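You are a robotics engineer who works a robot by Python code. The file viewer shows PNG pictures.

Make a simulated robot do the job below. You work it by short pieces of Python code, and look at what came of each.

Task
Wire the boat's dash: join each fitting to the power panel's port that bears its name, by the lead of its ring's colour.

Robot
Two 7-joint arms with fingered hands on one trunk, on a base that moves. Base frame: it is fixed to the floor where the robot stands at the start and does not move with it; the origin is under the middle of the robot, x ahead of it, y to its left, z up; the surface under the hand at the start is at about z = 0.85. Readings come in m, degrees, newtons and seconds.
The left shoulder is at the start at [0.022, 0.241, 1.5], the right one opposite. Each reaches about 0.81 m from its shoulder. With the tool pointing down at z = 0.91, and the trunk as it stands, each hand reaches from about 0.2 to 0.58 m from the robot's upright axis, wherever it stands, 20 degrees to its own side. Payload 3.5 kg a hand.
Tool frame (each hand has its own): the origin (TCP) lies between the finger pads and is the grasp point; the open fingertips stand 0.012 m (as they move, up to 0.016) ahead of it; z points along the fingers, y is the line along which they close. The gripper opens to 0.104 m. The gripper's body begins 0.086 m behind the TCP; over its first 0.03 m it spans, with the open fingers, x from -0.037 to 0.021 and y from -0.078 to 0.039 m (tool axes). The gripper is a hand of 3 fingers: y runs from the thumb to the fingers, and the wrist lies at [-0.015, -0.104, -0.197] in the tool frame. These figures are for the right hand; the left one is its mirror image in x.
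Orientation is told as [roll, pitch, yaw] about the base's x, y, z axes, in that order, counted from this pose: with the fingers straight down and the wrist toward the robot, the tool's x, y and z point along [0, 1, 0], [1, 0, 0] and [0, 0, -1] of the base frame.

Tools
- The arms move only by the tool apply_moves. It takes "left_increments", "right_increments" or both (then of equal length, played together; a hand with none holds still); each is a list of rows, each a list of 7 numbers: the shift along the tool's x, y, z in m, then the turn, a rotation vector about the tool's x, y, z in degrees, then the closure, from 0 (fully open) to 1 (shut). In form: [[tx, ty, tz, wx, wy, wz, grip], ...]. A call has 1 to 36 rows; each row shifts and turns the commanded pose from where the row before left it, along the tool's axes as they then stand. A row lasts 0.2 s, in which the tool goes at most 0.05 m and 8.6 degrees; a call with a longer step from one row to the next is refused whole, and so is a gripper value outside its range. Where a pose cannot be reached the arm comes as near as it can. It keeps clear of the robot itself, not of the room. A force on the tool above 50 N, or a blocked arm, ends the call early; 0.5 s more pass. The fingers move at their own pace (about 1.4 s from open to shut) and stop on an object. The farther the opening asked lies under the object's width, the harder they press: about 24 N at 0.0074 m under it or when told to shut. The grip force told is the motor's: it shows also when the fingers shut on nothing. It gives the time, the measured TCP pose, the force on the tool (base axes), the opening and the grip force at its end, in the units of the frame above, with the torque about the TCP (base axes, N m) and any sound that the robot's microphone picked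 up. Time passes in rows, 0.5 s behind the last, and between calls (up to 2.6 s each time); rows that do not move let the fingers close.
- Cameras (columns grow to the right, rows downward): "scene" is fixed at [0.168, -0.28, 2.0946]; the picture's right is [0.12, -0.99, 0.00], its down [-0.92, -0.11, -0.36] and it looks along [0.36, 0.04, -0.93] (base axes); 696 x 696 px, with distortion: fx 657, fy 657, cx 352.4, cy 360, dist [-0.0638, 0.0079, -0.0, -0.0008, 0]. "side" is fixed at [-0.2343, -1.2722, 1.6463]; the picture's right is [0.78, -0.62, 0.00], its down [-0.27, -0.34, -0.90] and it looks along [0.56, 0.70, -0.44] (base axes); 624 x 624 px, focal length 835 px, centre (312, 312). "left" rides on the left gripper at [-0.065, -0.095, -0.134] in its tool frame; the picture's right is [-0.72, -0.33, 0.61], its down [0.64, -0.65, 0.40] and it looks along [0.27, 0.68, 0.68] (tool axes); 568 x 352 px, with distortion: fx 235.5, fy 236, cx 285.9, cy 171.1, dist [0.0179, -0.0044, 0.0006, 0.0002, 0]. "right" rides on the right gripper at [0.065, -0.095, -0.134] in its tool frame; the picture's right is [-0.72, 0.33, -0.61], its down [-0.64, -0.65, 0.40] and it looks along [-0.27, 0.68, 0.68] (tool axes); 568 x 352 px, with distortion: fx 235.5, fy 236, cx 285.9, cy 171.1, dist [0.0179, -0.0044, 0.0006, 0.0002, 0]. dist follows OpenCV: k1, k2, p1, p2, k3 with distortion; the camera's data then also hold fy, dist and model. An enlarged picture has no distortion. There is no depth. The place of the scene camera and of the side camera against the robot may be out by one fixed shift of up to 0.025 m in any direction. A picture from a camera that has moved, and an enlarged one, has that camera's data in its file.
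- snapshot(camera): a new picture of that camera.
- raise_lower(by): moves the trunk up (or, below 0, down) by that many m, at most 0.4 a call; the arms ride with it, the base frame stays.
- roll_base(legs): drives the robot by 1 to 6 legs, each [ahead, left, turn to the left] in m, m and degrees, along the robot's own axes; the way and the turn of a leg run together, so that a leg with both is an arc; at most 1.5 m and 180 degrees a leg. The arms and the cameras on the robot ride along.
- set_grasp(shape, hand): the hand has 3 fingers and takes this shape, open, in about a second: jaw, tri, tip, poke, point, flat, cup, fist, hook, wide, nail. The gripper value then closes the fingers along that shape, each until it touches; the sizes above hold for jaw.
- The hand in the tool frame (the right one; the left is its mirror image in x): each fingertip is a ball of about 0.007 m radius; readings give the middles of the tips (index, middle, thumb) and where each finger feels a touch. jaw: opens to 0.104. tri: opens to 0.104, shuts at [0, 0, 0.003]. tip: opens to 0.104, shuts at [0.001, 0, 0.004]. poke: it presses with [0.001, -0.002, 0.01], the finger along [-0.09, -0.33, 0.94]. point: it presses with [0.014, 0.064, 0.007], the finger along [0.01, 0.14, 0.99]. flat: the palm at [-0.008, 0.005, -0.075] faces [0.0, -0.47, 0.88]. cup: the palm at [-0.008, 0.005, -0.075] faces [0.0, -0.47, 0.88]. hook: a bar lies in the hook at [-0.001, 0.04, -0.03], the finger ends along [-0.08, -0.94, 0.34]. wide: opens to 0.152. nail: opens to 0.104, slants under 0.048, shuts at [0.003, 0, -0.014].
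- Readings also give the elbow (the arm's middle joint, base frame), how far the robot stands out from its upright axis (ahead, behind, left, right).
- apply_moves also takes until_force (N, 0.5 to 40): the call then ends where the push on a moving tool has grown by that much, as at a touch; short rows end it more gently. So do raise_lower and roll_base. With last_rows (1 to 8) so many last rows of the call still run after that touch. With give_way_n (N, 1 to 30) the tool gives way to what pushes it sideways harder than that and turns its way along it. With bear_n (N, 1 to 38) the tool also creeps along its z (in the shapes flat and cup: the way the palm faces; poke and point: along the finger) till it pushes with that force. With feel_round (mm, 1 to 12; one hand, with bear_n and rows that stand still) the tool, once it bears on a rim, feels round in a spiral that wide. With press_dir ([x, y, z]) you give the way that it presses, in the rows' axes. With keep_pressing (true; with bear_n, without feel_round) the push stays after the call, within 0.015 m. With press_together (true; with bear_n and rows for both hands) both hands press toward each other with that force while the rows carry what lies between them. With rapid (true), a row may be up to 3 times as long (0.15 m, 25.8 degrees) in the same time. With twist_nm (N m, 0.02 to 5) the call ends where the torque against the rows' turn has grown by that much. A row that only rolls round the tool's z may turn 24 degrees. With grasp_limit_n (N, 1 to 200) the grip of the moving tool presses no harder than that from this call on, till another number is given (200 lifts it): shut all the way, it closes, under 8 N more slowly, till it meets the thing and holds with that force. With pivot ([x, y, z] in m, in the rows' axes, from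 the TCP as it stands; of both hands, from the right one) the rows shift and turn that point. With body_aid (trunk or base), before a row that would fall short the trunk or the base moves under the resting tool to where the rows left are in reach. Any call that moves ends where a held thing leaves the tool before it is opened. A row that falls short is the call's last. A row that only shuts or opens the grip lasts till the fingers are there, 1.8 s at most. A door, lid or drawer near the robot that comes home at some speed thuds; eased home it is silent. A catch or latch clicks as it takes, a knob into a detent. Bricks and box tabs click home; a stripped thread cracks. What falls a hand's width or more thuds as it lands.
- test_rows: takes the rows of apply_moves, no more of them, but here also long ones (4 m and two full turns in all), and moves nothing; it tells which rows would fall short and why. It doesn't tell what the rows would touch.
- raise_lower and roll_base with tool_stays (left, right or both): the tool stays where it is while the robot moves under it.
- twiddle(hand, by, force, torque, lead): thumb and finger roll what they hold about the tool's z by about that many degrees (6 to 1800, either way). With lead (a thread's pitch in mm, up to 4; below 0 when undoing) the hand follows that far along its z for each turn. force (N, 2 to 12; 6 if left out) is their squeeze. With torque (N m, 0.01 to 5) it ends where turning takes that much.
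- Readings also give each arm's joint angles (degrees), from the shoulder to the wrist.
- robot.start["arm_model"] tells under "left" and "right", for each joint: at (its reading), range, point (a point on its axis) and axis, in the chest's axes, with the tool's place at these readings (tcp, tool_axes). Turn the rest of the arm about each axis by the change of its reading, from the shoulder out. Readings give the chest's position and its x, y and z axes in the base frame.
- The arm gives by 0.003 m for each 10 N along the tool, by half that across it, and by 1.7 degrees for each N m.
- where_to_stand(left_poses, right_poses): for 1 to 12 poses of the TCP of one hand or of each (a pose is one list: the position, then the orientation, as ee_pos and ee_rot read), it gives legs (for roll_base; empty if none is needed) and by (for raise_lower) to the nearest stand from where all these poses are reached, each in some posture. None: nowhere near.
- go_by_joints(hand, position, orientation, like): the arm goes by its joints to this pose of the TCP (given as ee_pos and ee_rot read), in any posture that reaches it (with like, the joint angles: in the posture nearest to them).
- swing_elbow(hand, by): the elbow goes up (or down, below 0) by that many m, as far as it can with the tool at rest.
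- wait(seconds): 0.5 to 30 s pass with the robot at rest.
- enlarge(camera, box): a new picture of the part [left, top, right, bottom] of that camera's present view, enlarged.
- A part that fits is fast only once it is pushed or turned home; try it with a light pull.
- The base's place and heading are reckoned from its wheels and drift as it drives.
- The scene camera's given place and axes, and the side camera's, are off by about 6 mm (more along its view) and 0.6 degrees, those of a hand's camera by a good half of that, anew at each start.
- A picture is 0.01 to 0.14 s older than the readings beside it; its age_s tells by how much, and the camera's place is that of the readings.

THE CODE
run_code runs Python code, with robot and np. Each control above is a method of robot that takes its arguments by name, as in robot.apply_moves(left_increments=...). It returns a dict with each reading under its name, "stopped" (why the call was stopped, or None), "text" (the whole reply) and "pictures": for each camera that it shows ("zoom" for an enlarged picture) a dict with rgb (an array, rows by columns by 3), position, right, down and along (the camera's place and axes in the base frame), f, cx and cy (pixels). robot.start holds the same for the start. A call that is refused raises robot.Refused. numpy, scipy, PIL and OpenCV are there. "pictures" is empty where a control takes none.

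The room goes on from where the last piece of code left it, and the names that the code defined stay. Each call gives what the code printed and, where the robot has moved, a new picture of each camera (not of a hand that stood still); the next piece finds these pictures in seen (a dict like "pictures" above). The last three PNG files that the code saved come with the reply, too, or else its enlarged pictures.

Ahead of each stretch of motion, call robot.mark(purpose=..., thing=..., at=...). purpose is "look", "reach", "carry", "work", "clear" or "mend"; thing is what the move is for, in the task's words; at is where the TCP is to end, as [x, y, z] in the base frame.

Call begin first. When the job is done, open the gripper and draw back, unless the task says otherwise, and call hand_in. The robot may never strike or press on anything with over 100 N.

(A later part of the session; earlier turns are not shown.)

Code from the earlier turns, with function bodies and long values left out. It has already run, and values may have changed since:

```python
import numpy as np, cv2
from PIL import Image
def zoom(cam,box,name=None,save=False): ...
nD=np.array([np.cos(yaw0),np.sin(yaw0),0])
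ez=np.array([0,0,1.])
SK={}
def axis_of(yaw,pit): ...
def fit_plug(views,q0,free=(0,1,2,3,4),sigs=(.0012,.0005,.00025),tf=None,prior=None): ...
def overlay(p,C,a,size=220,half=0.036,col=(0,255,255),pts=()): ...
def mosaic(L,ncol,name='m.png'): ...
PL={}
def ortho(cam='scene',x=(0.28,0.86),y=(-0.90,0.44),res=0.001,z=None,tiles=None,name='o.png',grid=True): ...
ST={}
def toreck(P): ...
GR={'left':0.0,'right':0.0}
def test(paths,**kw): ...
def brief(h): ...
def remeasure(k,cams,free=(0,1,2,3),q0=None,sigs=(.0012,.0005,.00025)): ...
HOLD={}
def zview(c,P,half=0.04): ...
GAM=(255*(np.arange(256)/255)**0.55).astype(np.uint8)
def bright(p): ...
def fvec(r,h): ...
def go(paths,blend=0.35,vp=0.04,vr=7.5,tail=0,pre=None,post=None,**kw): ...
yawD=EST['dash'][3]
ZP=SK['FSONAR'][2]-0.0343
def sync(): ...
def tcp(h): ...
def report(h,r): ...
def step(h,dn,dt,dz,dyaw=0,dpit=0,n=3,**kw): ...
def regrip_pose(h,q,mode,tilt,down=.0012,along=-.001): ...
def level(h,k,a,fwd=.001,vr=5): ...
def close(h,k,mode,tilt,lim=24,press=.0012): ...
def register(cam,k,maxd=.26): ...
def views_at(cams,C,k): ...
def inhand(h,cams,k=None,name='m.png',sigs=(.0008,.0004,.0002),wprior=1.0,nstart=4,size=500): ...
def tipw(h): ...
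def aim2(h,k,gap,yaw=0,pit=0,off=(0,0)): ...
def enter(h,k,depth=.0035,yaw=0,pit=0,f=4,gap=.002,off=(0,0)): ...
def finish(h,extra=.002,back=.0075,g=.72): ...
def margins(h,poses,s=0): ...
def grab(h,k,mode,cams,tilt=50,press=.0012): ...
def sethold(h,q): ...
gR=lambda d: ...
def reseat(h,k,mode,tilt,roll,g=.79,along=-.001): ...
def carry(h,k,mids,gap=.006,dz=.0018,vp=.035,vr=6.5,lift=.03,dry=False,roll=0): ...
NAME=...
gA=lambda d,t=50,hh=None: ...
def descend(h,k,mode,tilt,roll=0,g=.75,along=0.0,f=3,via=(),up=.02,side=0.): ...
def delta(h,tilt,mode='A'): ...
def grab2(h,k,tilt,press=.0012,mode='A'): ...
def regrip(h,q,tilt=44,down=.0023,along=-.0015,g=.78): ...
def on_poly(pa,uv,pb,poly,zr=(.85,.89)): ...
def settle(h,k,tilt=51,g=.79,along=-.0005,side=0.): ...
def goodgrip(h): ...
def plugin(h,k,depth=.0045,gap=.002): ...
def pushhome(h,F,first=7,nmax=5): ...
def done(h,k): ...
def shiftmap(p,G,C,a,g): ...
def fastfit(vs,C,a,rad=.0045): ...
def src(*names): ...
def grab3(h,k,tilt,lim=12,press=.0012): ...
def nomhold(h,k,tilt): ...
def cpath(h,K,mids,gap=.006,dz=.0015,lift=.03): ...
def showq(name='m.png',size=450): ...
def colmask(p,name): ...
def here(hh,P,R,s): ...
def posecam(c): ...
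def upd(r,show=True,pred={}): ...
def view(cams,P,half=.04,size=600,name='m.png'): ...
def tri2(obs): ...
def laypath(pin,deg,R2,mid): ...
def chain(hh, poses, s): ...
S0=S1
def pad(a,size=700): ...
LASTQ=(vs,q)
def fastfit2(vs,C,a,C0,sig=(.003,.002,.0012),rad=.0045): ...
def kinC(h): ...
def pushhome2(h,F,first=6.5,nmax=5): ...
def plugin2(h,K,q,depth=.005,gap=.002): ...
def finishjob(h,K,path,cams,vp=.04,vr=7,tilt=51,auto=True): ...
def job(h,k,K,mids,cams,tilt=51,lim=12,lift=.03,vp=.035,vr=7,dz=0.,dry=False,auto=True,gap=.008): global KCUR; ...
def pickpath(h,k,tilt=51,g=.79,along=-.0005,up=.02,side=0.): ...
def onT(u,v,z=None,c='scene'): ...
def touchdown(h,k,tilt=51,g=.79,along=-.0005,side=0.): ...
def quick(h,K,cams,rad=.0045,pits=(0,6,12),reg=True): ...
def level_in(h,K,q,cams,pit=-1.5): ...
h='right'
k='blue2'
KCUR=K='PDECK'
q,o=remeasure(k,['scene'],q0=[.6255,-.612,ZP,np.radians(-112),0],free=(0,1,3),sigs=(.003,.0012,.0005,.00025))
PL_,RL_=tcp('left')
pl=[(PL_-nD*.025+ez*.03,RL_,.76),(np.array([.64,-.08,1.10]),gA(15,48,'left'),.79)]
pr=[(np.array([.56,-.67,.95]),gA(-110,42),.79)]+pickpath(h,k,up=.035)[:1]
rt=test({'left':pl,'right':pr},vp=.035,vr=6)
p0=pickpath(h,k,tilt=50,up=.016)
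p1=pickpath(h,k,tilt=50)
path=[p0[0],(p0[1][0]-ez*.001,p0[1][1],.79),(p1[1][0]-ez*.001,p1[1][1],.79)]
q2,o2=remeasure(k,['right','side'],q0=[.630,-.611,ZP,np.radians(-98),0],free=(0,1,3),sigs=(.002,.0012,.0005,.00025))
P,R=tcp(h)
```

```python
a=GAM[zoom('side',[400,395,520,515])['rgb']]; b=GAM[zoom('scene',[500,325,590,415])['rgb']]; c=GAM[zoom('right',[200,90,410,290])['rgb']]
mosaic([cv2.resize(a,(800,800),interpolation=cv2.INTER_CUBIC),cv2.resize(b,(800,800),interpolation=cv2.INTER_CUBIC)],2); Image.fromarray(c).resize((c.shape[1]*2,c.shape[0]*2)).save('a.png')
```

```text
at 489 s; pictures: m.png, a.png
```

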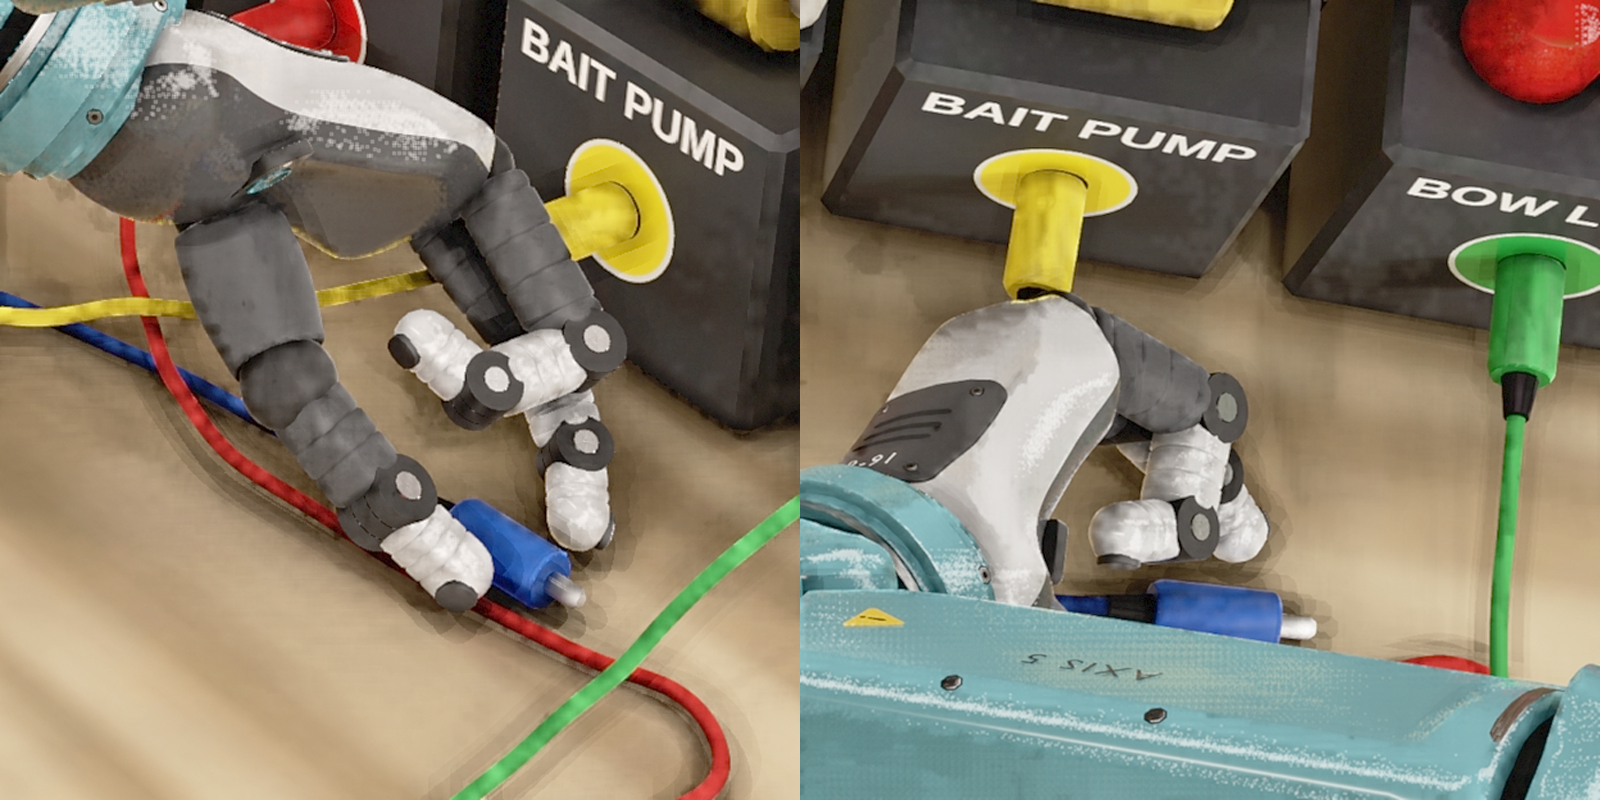

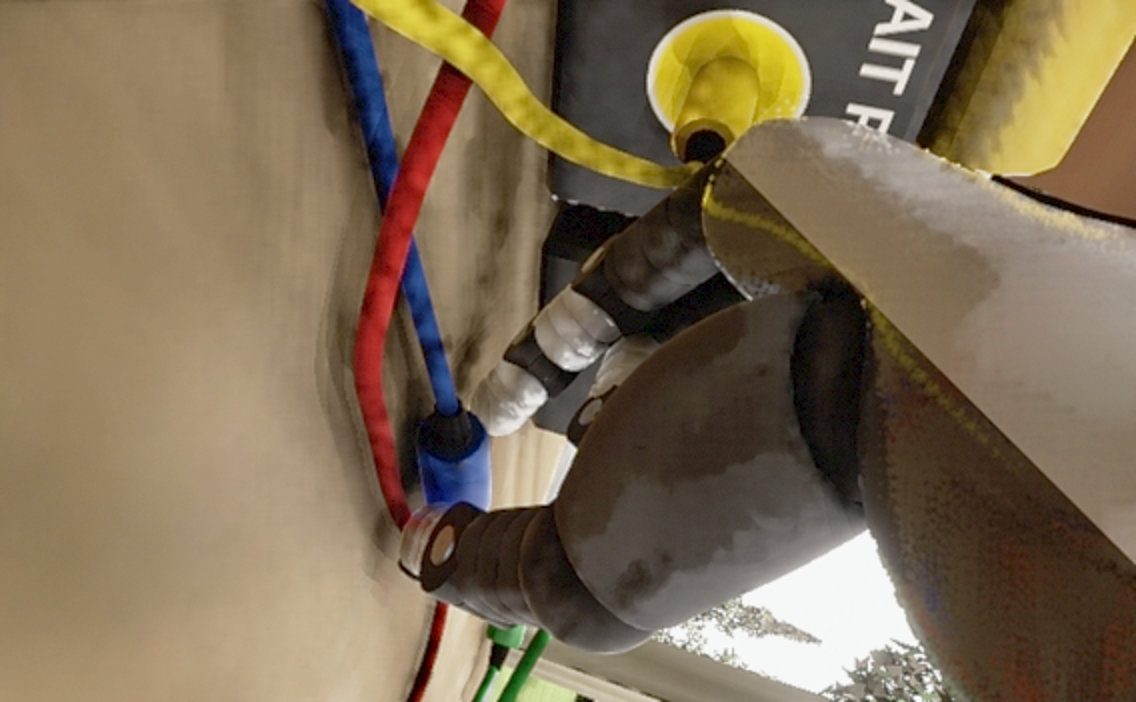

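```python
sync()
print([np.round(onT(400+u*.15,395+v*.15,.852,'side')[:2],3).tolist() for u,v in [(200,420),(300,500),(500,615),(620,670),(715,750)]])
q3,o3=remeasure(k,['scene','side'],q0=[.6312,-.6104,ZP,np.radians(-88),0],free=(0,1,3)); PL[k]=q3
P,R=tcp(h); Rn=gA(-88,50)
G=np.r_[q3[:2],ZP]-axis_of(np.radians(-90),0)*.0005-Rn@np.array([0,-.0006,.003]); G[2]=P[2]-.0005; print(G-P)
robot.mark(purpose='carry',thing=NAME[K]+': lift it over the red cord',at=toreck(np.array([.565,-.59,.863])))
r=go({h:[(G,Rn,.79)]},vp=.01,vr=5)
r=upd(robot.apply_moves(right_increments=[[0,0,0,0,0,0,1.]]*2,grasp_limit_n=8),False); GR[h]=1.; brief(h); print(ST[h+'_fingertips'],ST.get(h+'_touch')); delta(h,50)
t=ST.get(h+'_touch')
if t and t[0] is not None and t[2] is not None:
    P,R=tcp(h); R2=gA(-85,51); T=np.array([.565,-.588,P[2]+.0005])
    r=go({h:[(P+np.array([-.004,0,.016]),R,1.),(T+np.array([.012,-.004,.016]),R2,1.),(T,R2,1.)]},vp=.016,vr=5,blend=.25); print(ST[h+'_fingertips'],ST.get(h+'_touch')); delta(h,51)
    view(['right','side'],T,.04,700)
```

```text
[[0.621, -0.524], [0.616, -0.561], [0.62, -0.62], [0.625, -0.65], [0.62, -0.682]]
blue2 ['scene', 'side'] [ 0.6325 -0.6097  0.8573] [-90.7   0. ] score 0.29 moved mm [1.3 0.7 0. ]
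[-0.0012  0.0011 -0.0005]
right t 490.3 P [ 0.6332 -0.607   0.8625] rot [-49.9   0.1   1.8] F [0.3, 0.6, 2.2] open 0.0215 grip 0.0 q [91.0, 10.3, -120.5, 88.0, 35.4, -95.3, 68.9] stop: None
   err mm [ 0.2 -0.  -0.2] deg [ 0.1   0.1  -0.22] 4 rows; elbow [0.4411, -0.6926, 1.1502]
right t 491.9 P [ 0.6331 -0.6069  0.8624] rot [-50.1   0.1   1.7] F [-0.2, 0.8, 0.9] open 0.0042 grip 8.2 q [91.0, 10.2, -120.6, 88.1, 35.4, -95.4, 69.0] stop: None
[[0.0016, 0.0101, 0.0051], [-0.0087, -0.0025, -0.0538], [-0.001, -0.0132, 0.0036]] [[0.0004, 0.0064, 0.0054], None, [-0.0003, -0.0092, 0.0049]]
touch down 3.3 tips down 3.0
  >> right_touch: [[0.0013, 0.0056, 0.0052], -, [-0.001, -0.0089, 0.005]]
right t 493.7 P [ 0.5663 -0.588   0.8627] rot [-51.    0.2   5.2] F [0.9, 0.0, 0.1] open 0.0028 grip 3.8 q [90.5, 10.7, -122.0, 103.6, 34.1, -105.8, 76.3] stop: None
   err mm [ 1.3  0.  -0.1] deg [-0.02  0.2   0.18] 7 rows; elbow [0.4426, -0.6957, 1.1446]
[[0.0012, 0.0111, 0.0054], [-0.0084, -0.0029, -0.0542], [-0.001, -0.0132, 0.0036]] [[0.0013, 0.0056, 0.0052], None, [-0.001, -0.0089, 0.005]]
touch down 3.3 tips down 2.9
at 494 s; pictures: scene, right, side, m.png
```

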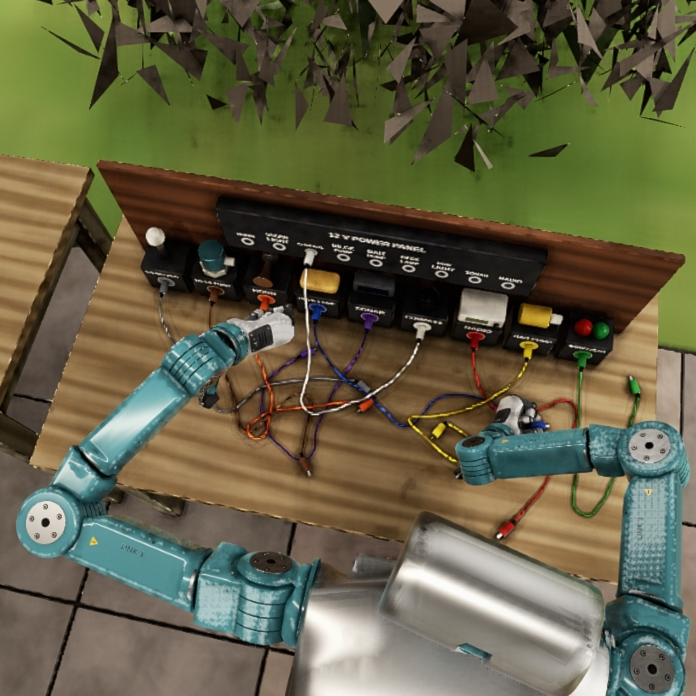

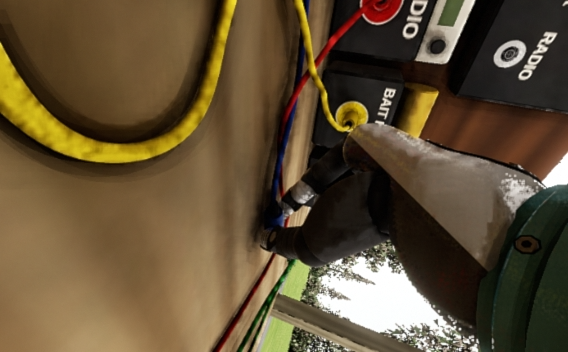

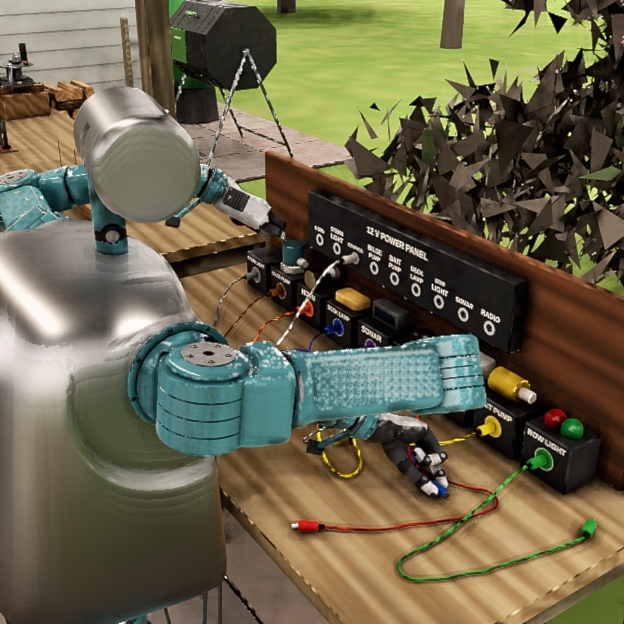

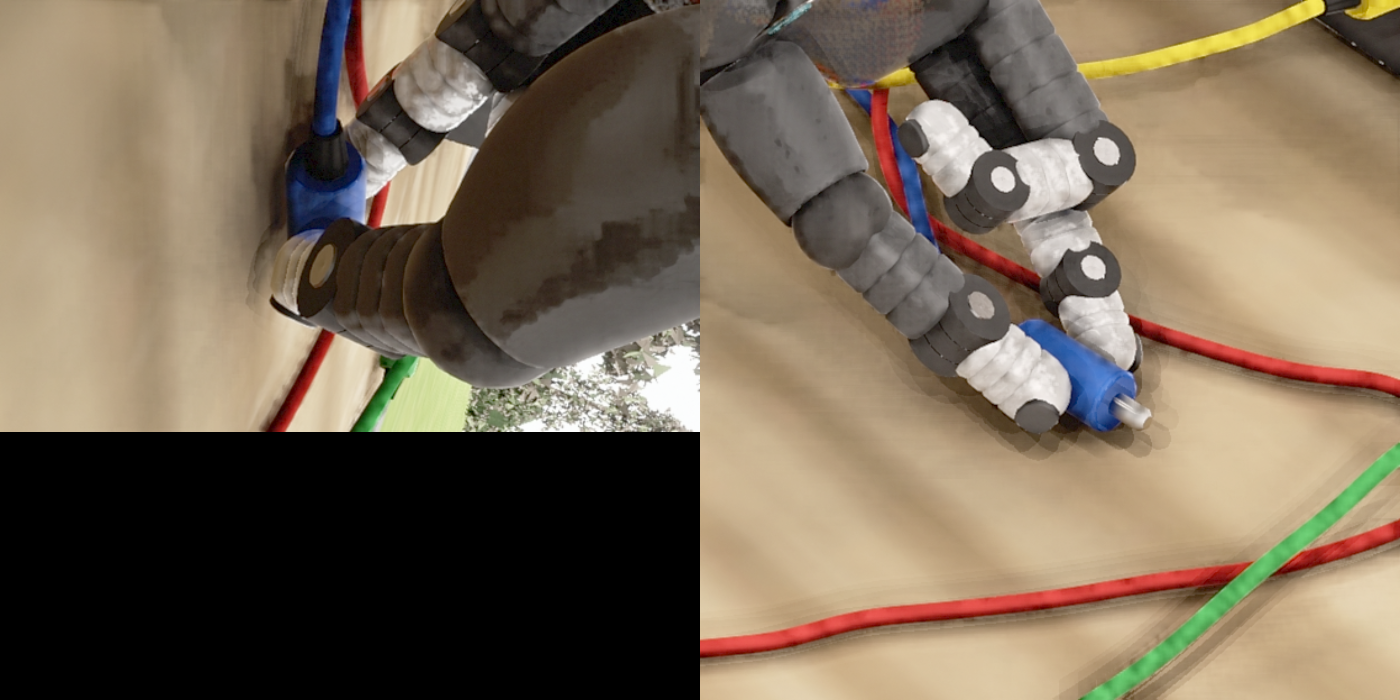

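```python
def prepitch(h,deg):
    P,R=tcp(h); a=R@HOLD[h]['a']; HOLD[h]['a']=R.T@axis_of(np.arctan2(a[1],a[0]),np.arcsin(a[2])+np.radians(deg))
def finishjob(h,K,path,cams,vp=.04,vr=7,tilt=51,auto=True):
    robot.mark(purpose='carry',thing=NAME[K],at=toreck(path[-1][0]))
    r=go({h:path},vp=vp,vr=vr,tail=1); HOLD[h]['tilt']=np.degrees(np.arccos(-tcp(h)[1][2,2])); print(ST[h+'_fingertips'],ST.get(h+'_touch')); delta(h,HOLD[h]['tilt'])
    if r['stopped'] or 'out of reach' in r['text']: return 'stopped'
    t=ST.get(h+'_touch')
    if not(t and t[0] is not None and t[2] is not None): return 'lost'
    q,s,d=quick(h,K,cams,pits=(-5,1,7))
    if not auto or s<.19 or d>.005 or abs(q[3]-yawD)>.14 or abs(q[4])>.16: showq(size=600); return 'fit?'
    if abs(q[4])>.07: return level_in(h,K,q,cams,pit=-.7)
    sethold(h,q); ok=plugin2(h,K,q)
    if ok: done(h,K)
    showq(size=600); return 'done' if ok else 'notin'
def job(h,k,K,mids,cams,tilt=51,lim=12,lift=.03,vp=.035,vr=7,dz=0.,dry=False,auto=True,gap=.008,pre=8):
    global KCUR
    KCUR=K; nomhold(h,k,tilt); prepitch(h,pre); rt=test({h:cpath(h,K,mids,gap=gap,dz=dz,lift=lift)},vp=vp,vr=vr)
    if dry or 'every row is in reach' not in rt['text']: return 'unreach'
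    if not grab3(h,k,tilt,lim): return 'nogrip'
    prepitch(h,pre)
    return finishjob(h,K,cpath(h,K,mids,gap=gap,dz=dz,lift=lift),cams,vp,vr,tilt,auto)
robot.mark(purpose='reach',thing=NAME[K],at=toreck(tcp(h)[0]-ez*.003))
r=upd(robot.apply_moves(right_increments=[[0,0,0,0,0,0,.82]]),False); GR[h]=.82
P,R=tcp(h); q,o=remeasure(k,['right','side'],q0=[P[0],P[1]-.002,ZP,np.radians(-85),0],free=(0,1,3),sigs=(.002,.0012,.0005,.00025)); PL[k]=q.copy()
print('plug in tool',np.round(R.T@(q[:3]-P)*1000,1)); mosaic([cv2.resize(x,(500,500)) for x in o],2,'a.png')
d=q[:3]-P; lat=d@R[:,1]; PL[k][:3]-=R[:,1]*(lat+.001)*.5; PL[k][3]=np.radians(-85)
if abs(q[3]-np.radians(-85))<.25 and np.linalg.norm(d[:2])<.007:
    z=touchdown(h,k,g=.82)
    if z<.0122: print(job(h,k,K,[((.60,-.50,.97),-65),((.68,-.38,1.04),-25,47)],['right','scene','left'],auto=False))
```

```text
blue2 ['right', 'side'] [ 0.5734 -0.5868  0.8573] [-104.9    0. ] score 0.15 moved mm [6.8 3.3 0. ]
plug in tool [4.6 6.9 2.8]
at 495 s; pictures: scene, right, side, a.png
```

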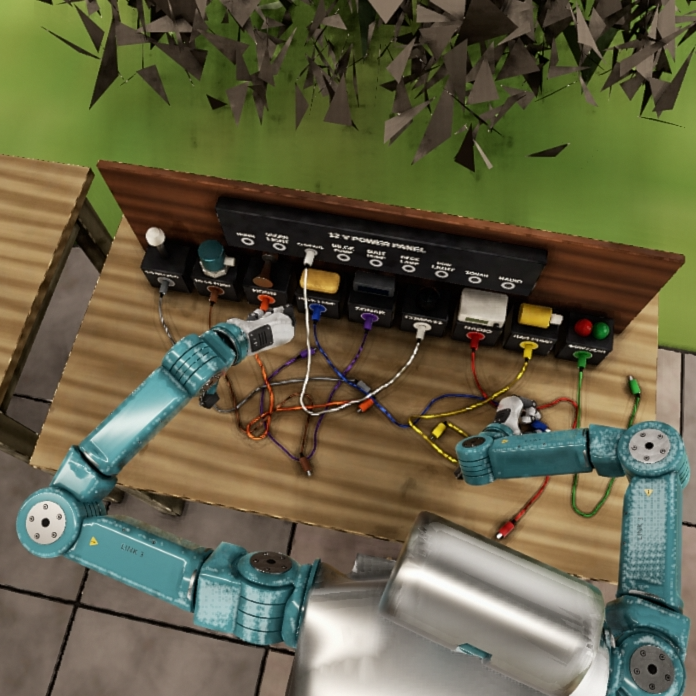

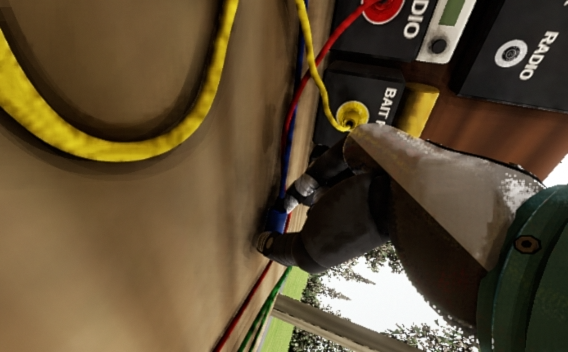

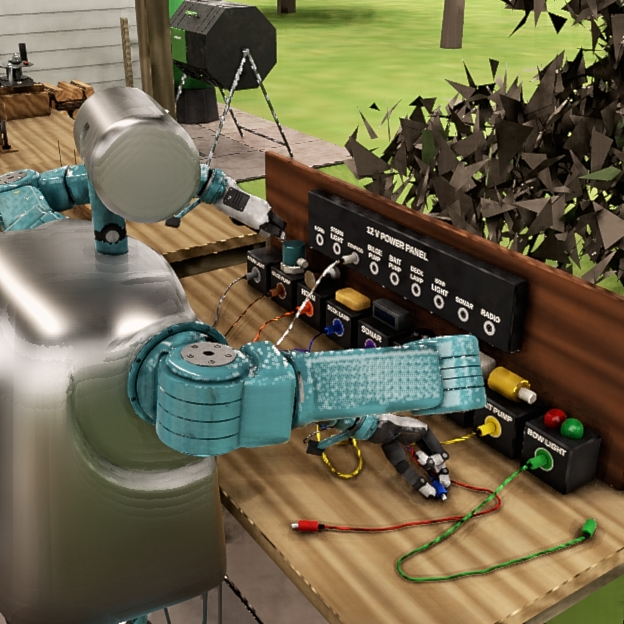

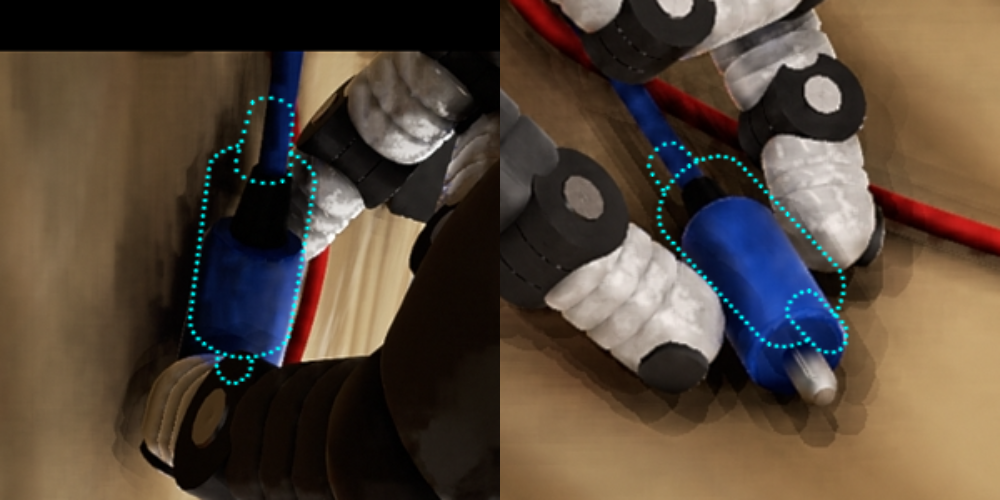

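```python
def multi(k,cams,q0,yaws=(-20,0,20),shifts=((0,0),),half=.036,free=(0,1,3)):
    vs=[bright(zview(c,np.array(q0[:3]),half)) for c in cams]; res=[]
    for dy in yaws:
        for s_ in shifts:
            qq=np.array(q0,float); qq[3]+=np.radians(dy); qq[:2]+=s_
            res.append(fit_plug(vs,qq,free=free,sigs=(.002,.001,.0004))[::-1])
    res.sort(key=lambda t:-t[0])
    for s,q in res[:3]: print('  %.3f'%s,np.round(q[:3],4),np.round(np.degrees(q[3:]),1))
    q=res[0][1]; mosaic([overlay(v,q[:3],axis_of(*q[3:]),size=500) for v in vs],len(vs),'a.png'); return q
q=multi(k,['right','side','scene'],[.567,-.596,ZP,np.radians(-115),0],yaws=(-8,5),shifts=((0,0),(.003,0)))
P,R=tcp(h); print('plug in tool',np.round(R.T@(q[:3]-P)*1000,1))
```

```text
0.320 [ 0.5673 -0.5951  0.8573] [-114.7    0. ]
  0.320 [ 0.5673 -0.5951  0.8573] [-114.7    0. ]
  0.320 [ 0.5672 -0.595   0.8573] [-114.7    0. ]
plug in tool [-0.2 -0.   8.7]
at 495 s; pictures: a.png
```

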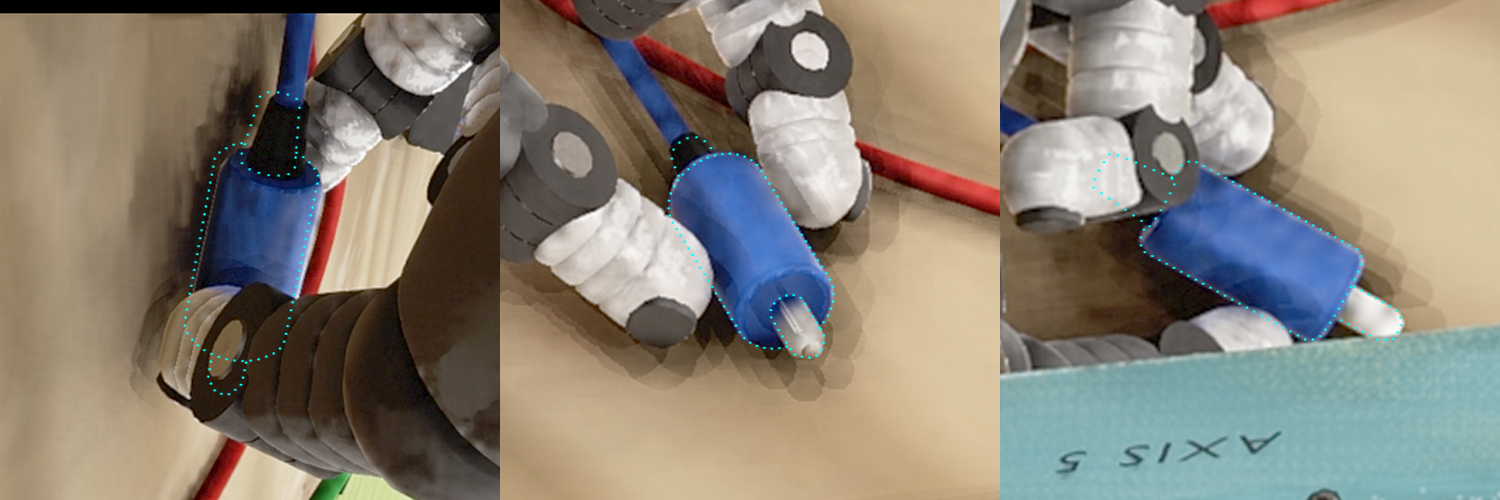

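```python
PL[k]=q.copy(); PL[k][3]=np.radians(-116)
pp=pickpath(h,k,g=.81); r=go({h:[(pp[1][0]-ez*.002,pp[1][1],.81)]},vp=.01,vr=6)
z=touchdown(h,k,g=.81)
q=multi(k,['right','side','scene'],PL[k],yaws=(-8,5))
P,R=tcp(h); print('plug in tool',np.round(R.T@(q[:3]-P)*1000,1)); d=q[:3]-P
if z<.0122 and abs(q[3]-PL[k][3])<.17 and np.linalg.norm(d[:2])<.006:
    PL[k]=q; print(job(h,k,K,[((.59,-.52,.96),-85),((.67,-.39,1.04),-35,47)],['right','scene','left'],auto=False))
```

```text
right t 497.2 P [ 0.5682 -0.5928  0.8632] rot [-51.1  -0.1 -26.4] F [-0.3, -0.5, 0.1] open 0.0187 grip 0.0 q [85.1, 2.8, -113.2, 77.3, 49.6, -115.5, 82.0] stop: None
   err mm [-0.8 -0.1  0.5] deg [-0.13 -0.05 -0.42] 7 rows; elbow [0.4429, -0.6551, 1.1219]
  >> right_touch: [-, -, [0.0022, -0.0206, 0.0121]] | stopped in row 5 (right hand): the force on the tool changed by as much as was asked; the commanded pose now lies on the row's line, as far along as the tool got
right t 498.7 P [ 0.5679 -0.5935  0.8606] rot [-51.1  -0.1 -26.4] F [-0.2, -0.2, 1.3] open 0.0195 grip 0.1 q [84.7, 2.6, -113.3, 76.7, 49.1, -115.1, 81.8] stop: stopped in row 5 (right hand): the force on the tool changed by as much as was asked; the commanded pose now lies on the row's line, as far along as the tool got
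TCP over table mm 10.8 tips [[0.0, 0.0166, 0.0041], [-0.0093, -0.0034, -0.0471], [0.0003, -0.0187, 0.0031]]
  0.222 [ 0.5674 -0.5949  0.8573] [-115.2    0. ]
  0.222 [ 0.5674 -0.5949  0.8573] [-115.2    0. ]
plug in tool [1.7 0.1 3.2]
20 rows: every row is in reach | right fingertips at the last pose, as now bent (base frame): [[0.766, -0.291, 1.025], [0.736, -0.309, 1.068], [0.763, -0.325, 1.025]]
  >> left_mean force: [0.01, -0.05, -0.12] | right_mean force: [0.69, -0.34, 4.47] | right_touch: [[0.0019, 0.0108, 0.0083], -, [-0.0007, -0.0072, 0.0028]]
right t 499.8 P [ 0.568  -0.5937  0.8608] rot [-51.1  -0.5 -26.2] F [1.0, -1.2, 4.9] open 0.0096 grip 11.9 q [84.7, 2.6, -113.3, 76.6, 49.0, -115.3, 81.9] stop: None
touch down 4.0 tips down 1.7
[[0.0003, 0.0114, 0.0038], [-0.0091, -0.0044, -0.0475], [-0.0008, -0.0133, 0.0023]] [[0.0019, 0.0108, 0.0083], None, [-0.0007, -0.0072, 0.0028]]
  >> right_touch: [[0.0009, 0.0067, 0.0033], -, [0.0007, -0.0085, 0.0028]]
right t 504.5 P [ 0.7608 -0.3047  1.0272] rot [-43.   -0.2  85. ] F [-0.5, 0.1, -0.2] open 0.0103 grip 5.2 q [102.3, -4.5, -103.2, 57.4, 80.5, -29.1, -31.2] stop: None
   err mm [-0.6  0.2 -0.5] deg [ 0.21  0.09 -0.07] 20 rows; elbow [0.4485, -0.6113, 1.2174]
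[[0.0012, 0.0108, 0.0052], [-0.0077, -0.0033, -0.0586], [0.0004, -0.0135, 0.0041]] [[0.0009, 0.0067, 0.0033], None, [0.0007, -0.0085, 0.0028]]
touch down 2.8 tips down 3.9
 reg right [ 0.3 -0.6  0.7] [('PBOW', [0.8, -0.6, 0.7], 0.5)]
 reg left [-0.   0.  -0.5] [('PDECK', [-0.1, 0.1, -0.5], 0.41), ('PBAIT', [-0.2, -0.0, -0.5], 0.59)]
fit 0.228 tip-socket [-7.1 -0.7 -1. ] yaw,pitch off [-0.1  2.5] vs fingers [ 1.2  0.5 -2.6] t 504.5
fit 0.228 tip-socket [-7.1 -0.6 -0.9] yaw,pitch off [-0.   2.5] vs fingers [ 1.3  0.5 -2.6] t 504.5
fit 0.227 tip-socket [-7.1 -0.7 -1.1] yaw,pitch off [-0.1  2.3] vs fingers [ 1.3  0.4 -2.7] t 504.5
fit?
at 504 s; pictures: scene, right, side, a.png, m.png
```

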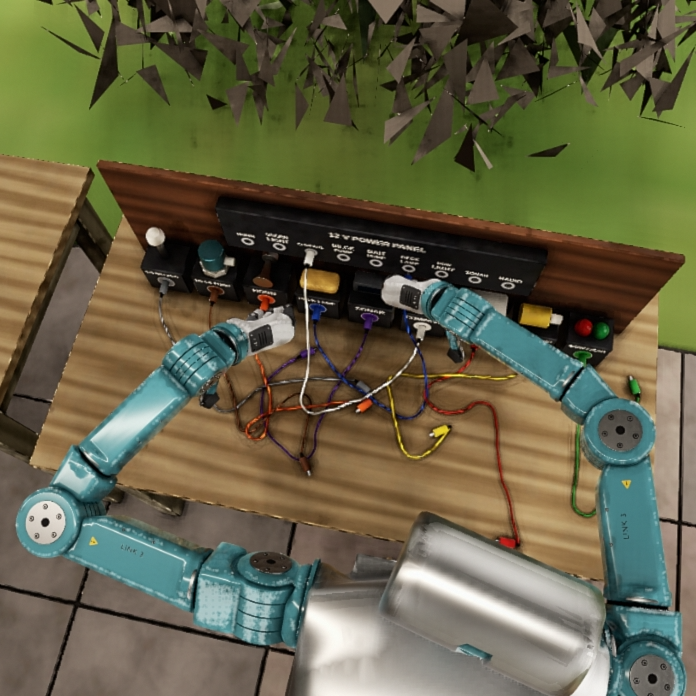

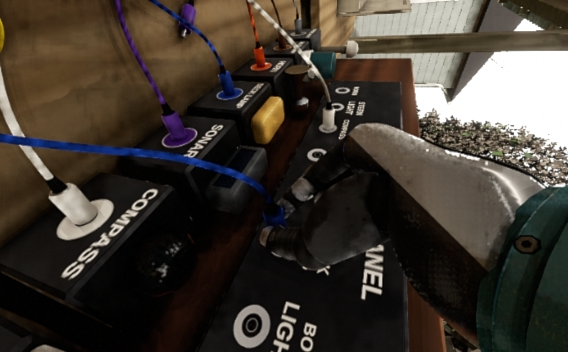

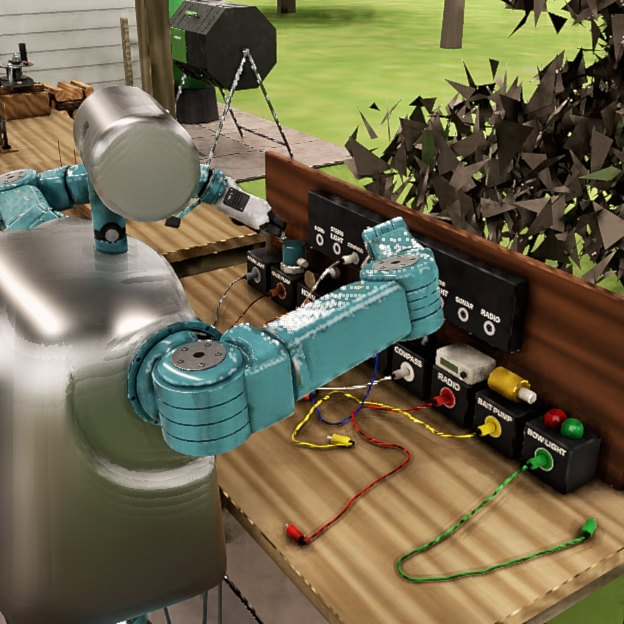

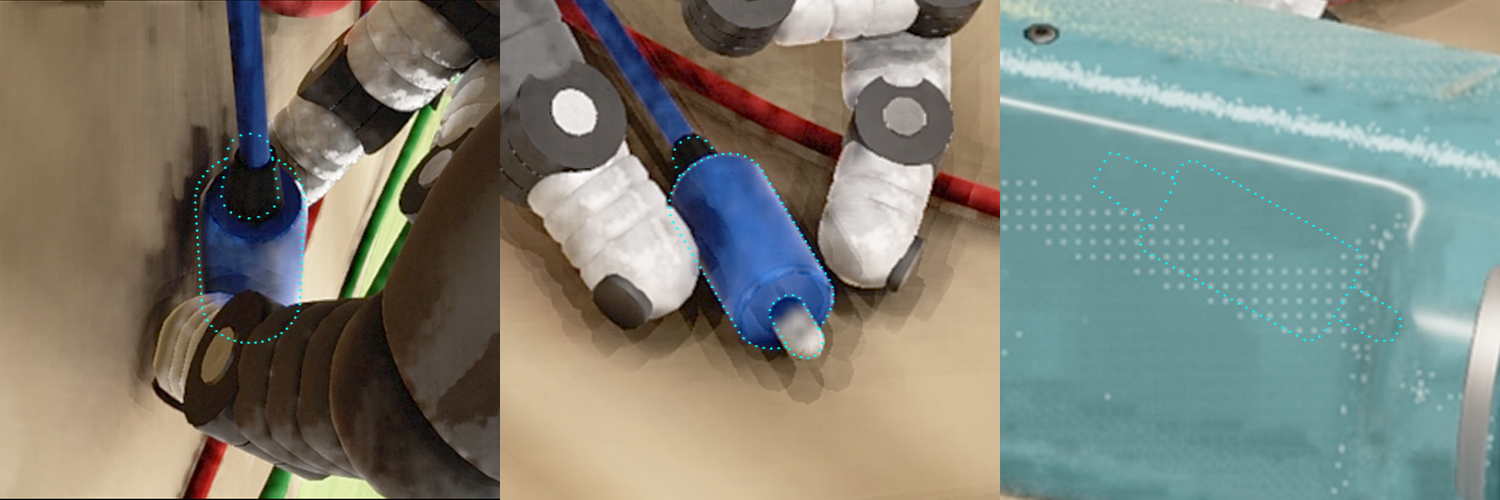

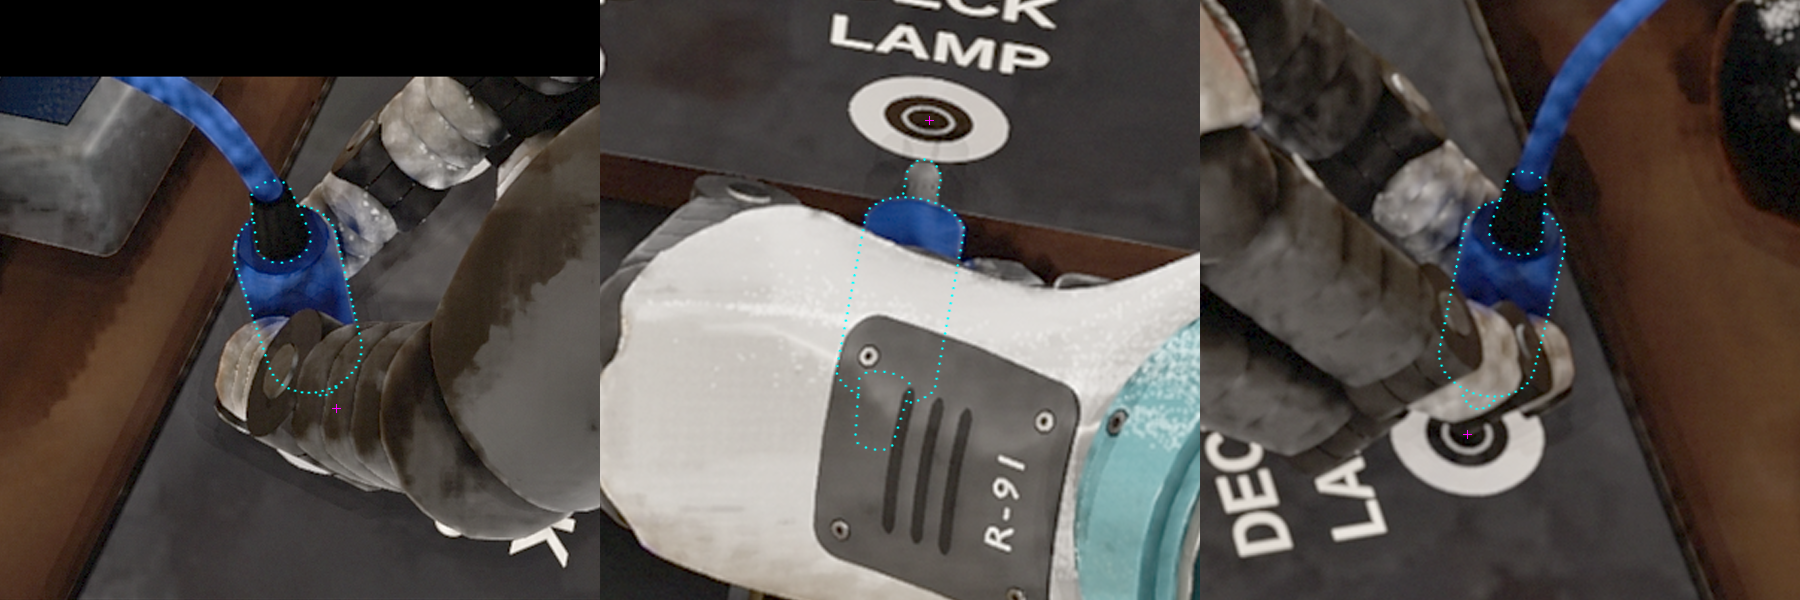

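```python
def goin(h,K,cams,refit=True):
    q=LASTQ[1]; sethold(h,q)
    if refit:
        q,s,d=quick(h,K,cams,.003,pits=(1,),reg=False)
        if s<.18 or abs(q[3]-yawD)>.1 or abs(q[4])>.12: showq(size=600); return 'fit?'
        sethold(h,q)
    ok=plugin2(h,K,q)
    if ok: done(h,K)
    view(cams,SK[K]-nD*.012,.04,600); return 'done' if ok else 'notin'
print(goin(h,K,['right','scene','left']))
```

```text
fit 0.225 tip-socket [-7.1 -0.8 -1.4] yaw,pitch off [-0.4  1.9] vs fingers [-0.2  0.5 -2.8] t 504.5
F n,t,z [-4.23 -0.08 -0.29] T [0.0, -0.01, 0.02] TCP [-21.4   1.6   4.7] rot [-41.1, -0.4, 85.4] grip 12.0 [[0.0004, 0.007, 0.0039], None, [0.0021, -0.0081, 0.0026]] None []
touch down 3.2 tips down 4.3
F n,t,z [-10.8   -0.67   0.2 ] T [-0.01, 0.03, -0.02] TCP [-18.2   3.1   4.3] rot [-40.9, -0.4, 85.7] grip 23.9 [[0.0009, 0.0068, 0.0033], None, [0.0019, -0.008, 0.0032]] None []
F n,t,z [-15.1   -2.11   0.52] T [0.0, 0.01, 0.0] TCP [-17.9   2.8   4.7] rot [-40.8, -0.5, 85.7] grip 23.6 [[0.001, 0.0073, 0.0045], None, [0.002, -0.0069, 0.0027]] None []
notin
at 510 s; pictures: scene, right, side, m.png
```

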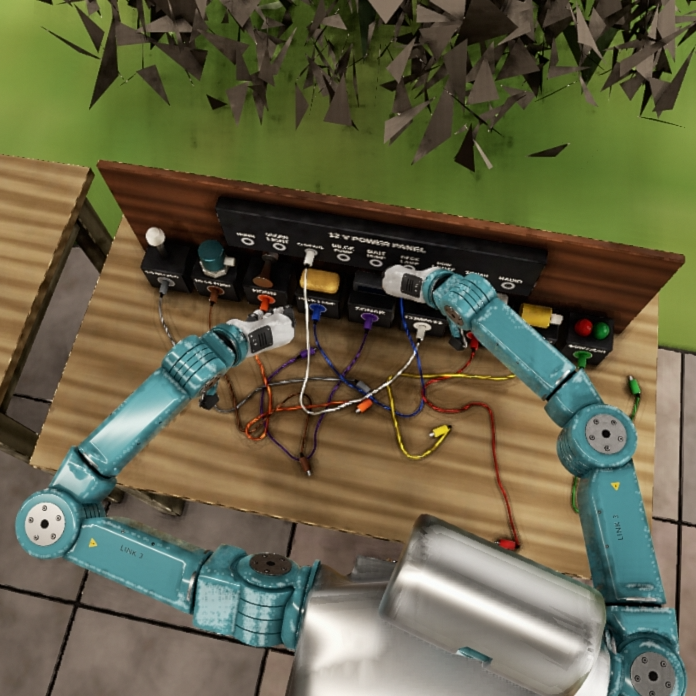

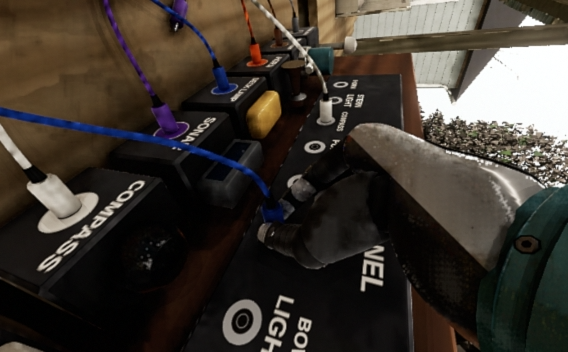

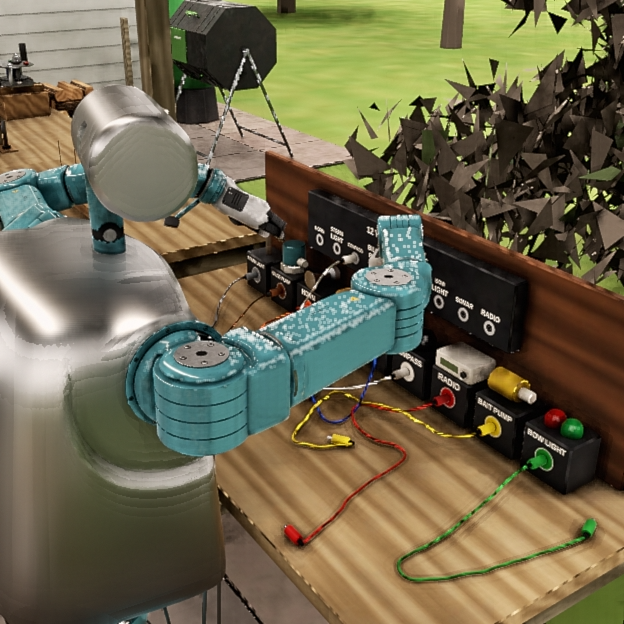

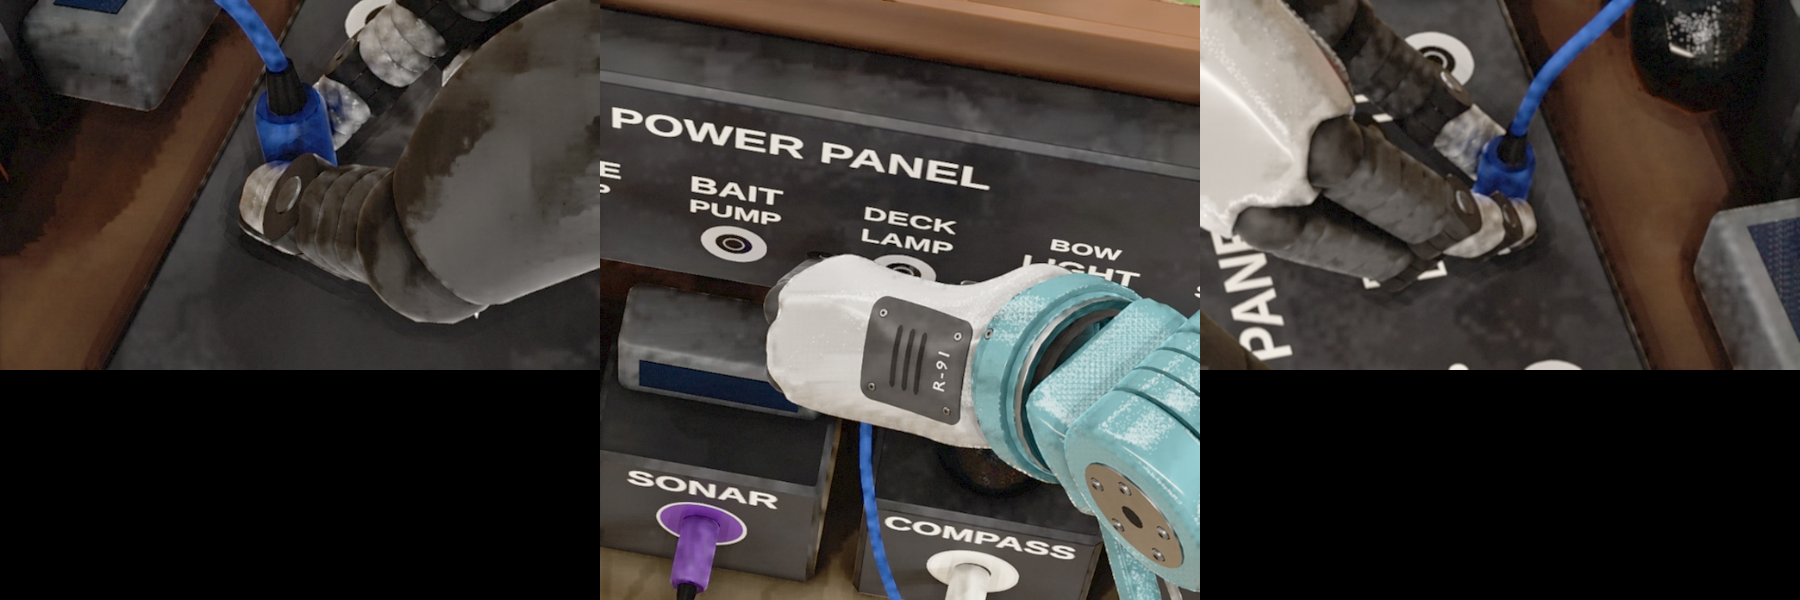

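```python
r=step(h,-.3,-2.0,0,n=3); ok='heard: snap' in r['text']
if not ok:
    F=fvec(r,h)
    if F[0]>-13:
        r=step(h,float(np.clip((13.5+F[0])*.9,1,4)),float(np.clip(F[1]*.5,-1,1)),0,n=3); ok='heard: snap' in r['text']
print(ok,ST[h+'_fingertips'])
if ok: ST['Fn']=fvec(r,h)[0]; done(h,K)
view(['right','left'],SK[K]-nD*.012,.035,700)
```

```text
F n,t,z [-10.05  -0.53  -0.12] T [0.01, 0.04, 0.0] TCP [-15.1   1.    4.3] rot [-40.8, -0.4, 85.6] grip 24.0 [[0.0011, 0.0063, 0.0039], None, [0.0002, -0.0074, 0.0031]] None ['heard: snap']
True [[0.0011, 0.0111, 0.004], [-0.0077, -0.0033, -0.0586], [0.0003, -0.0114, 0.0023]]
right t 513.3 P [ 0.7764 -0.3074  1.0292] rot [-41.   -0.5  85.5] F [0.0, 0.0, 0.2] open 0.0306 grip 0.1 q [96.6, -6.9, -91.4, 47.8, 83.2, -35.5, -46.3] stop: None
at 513 s; pictures: scene, right, side, m.png
```

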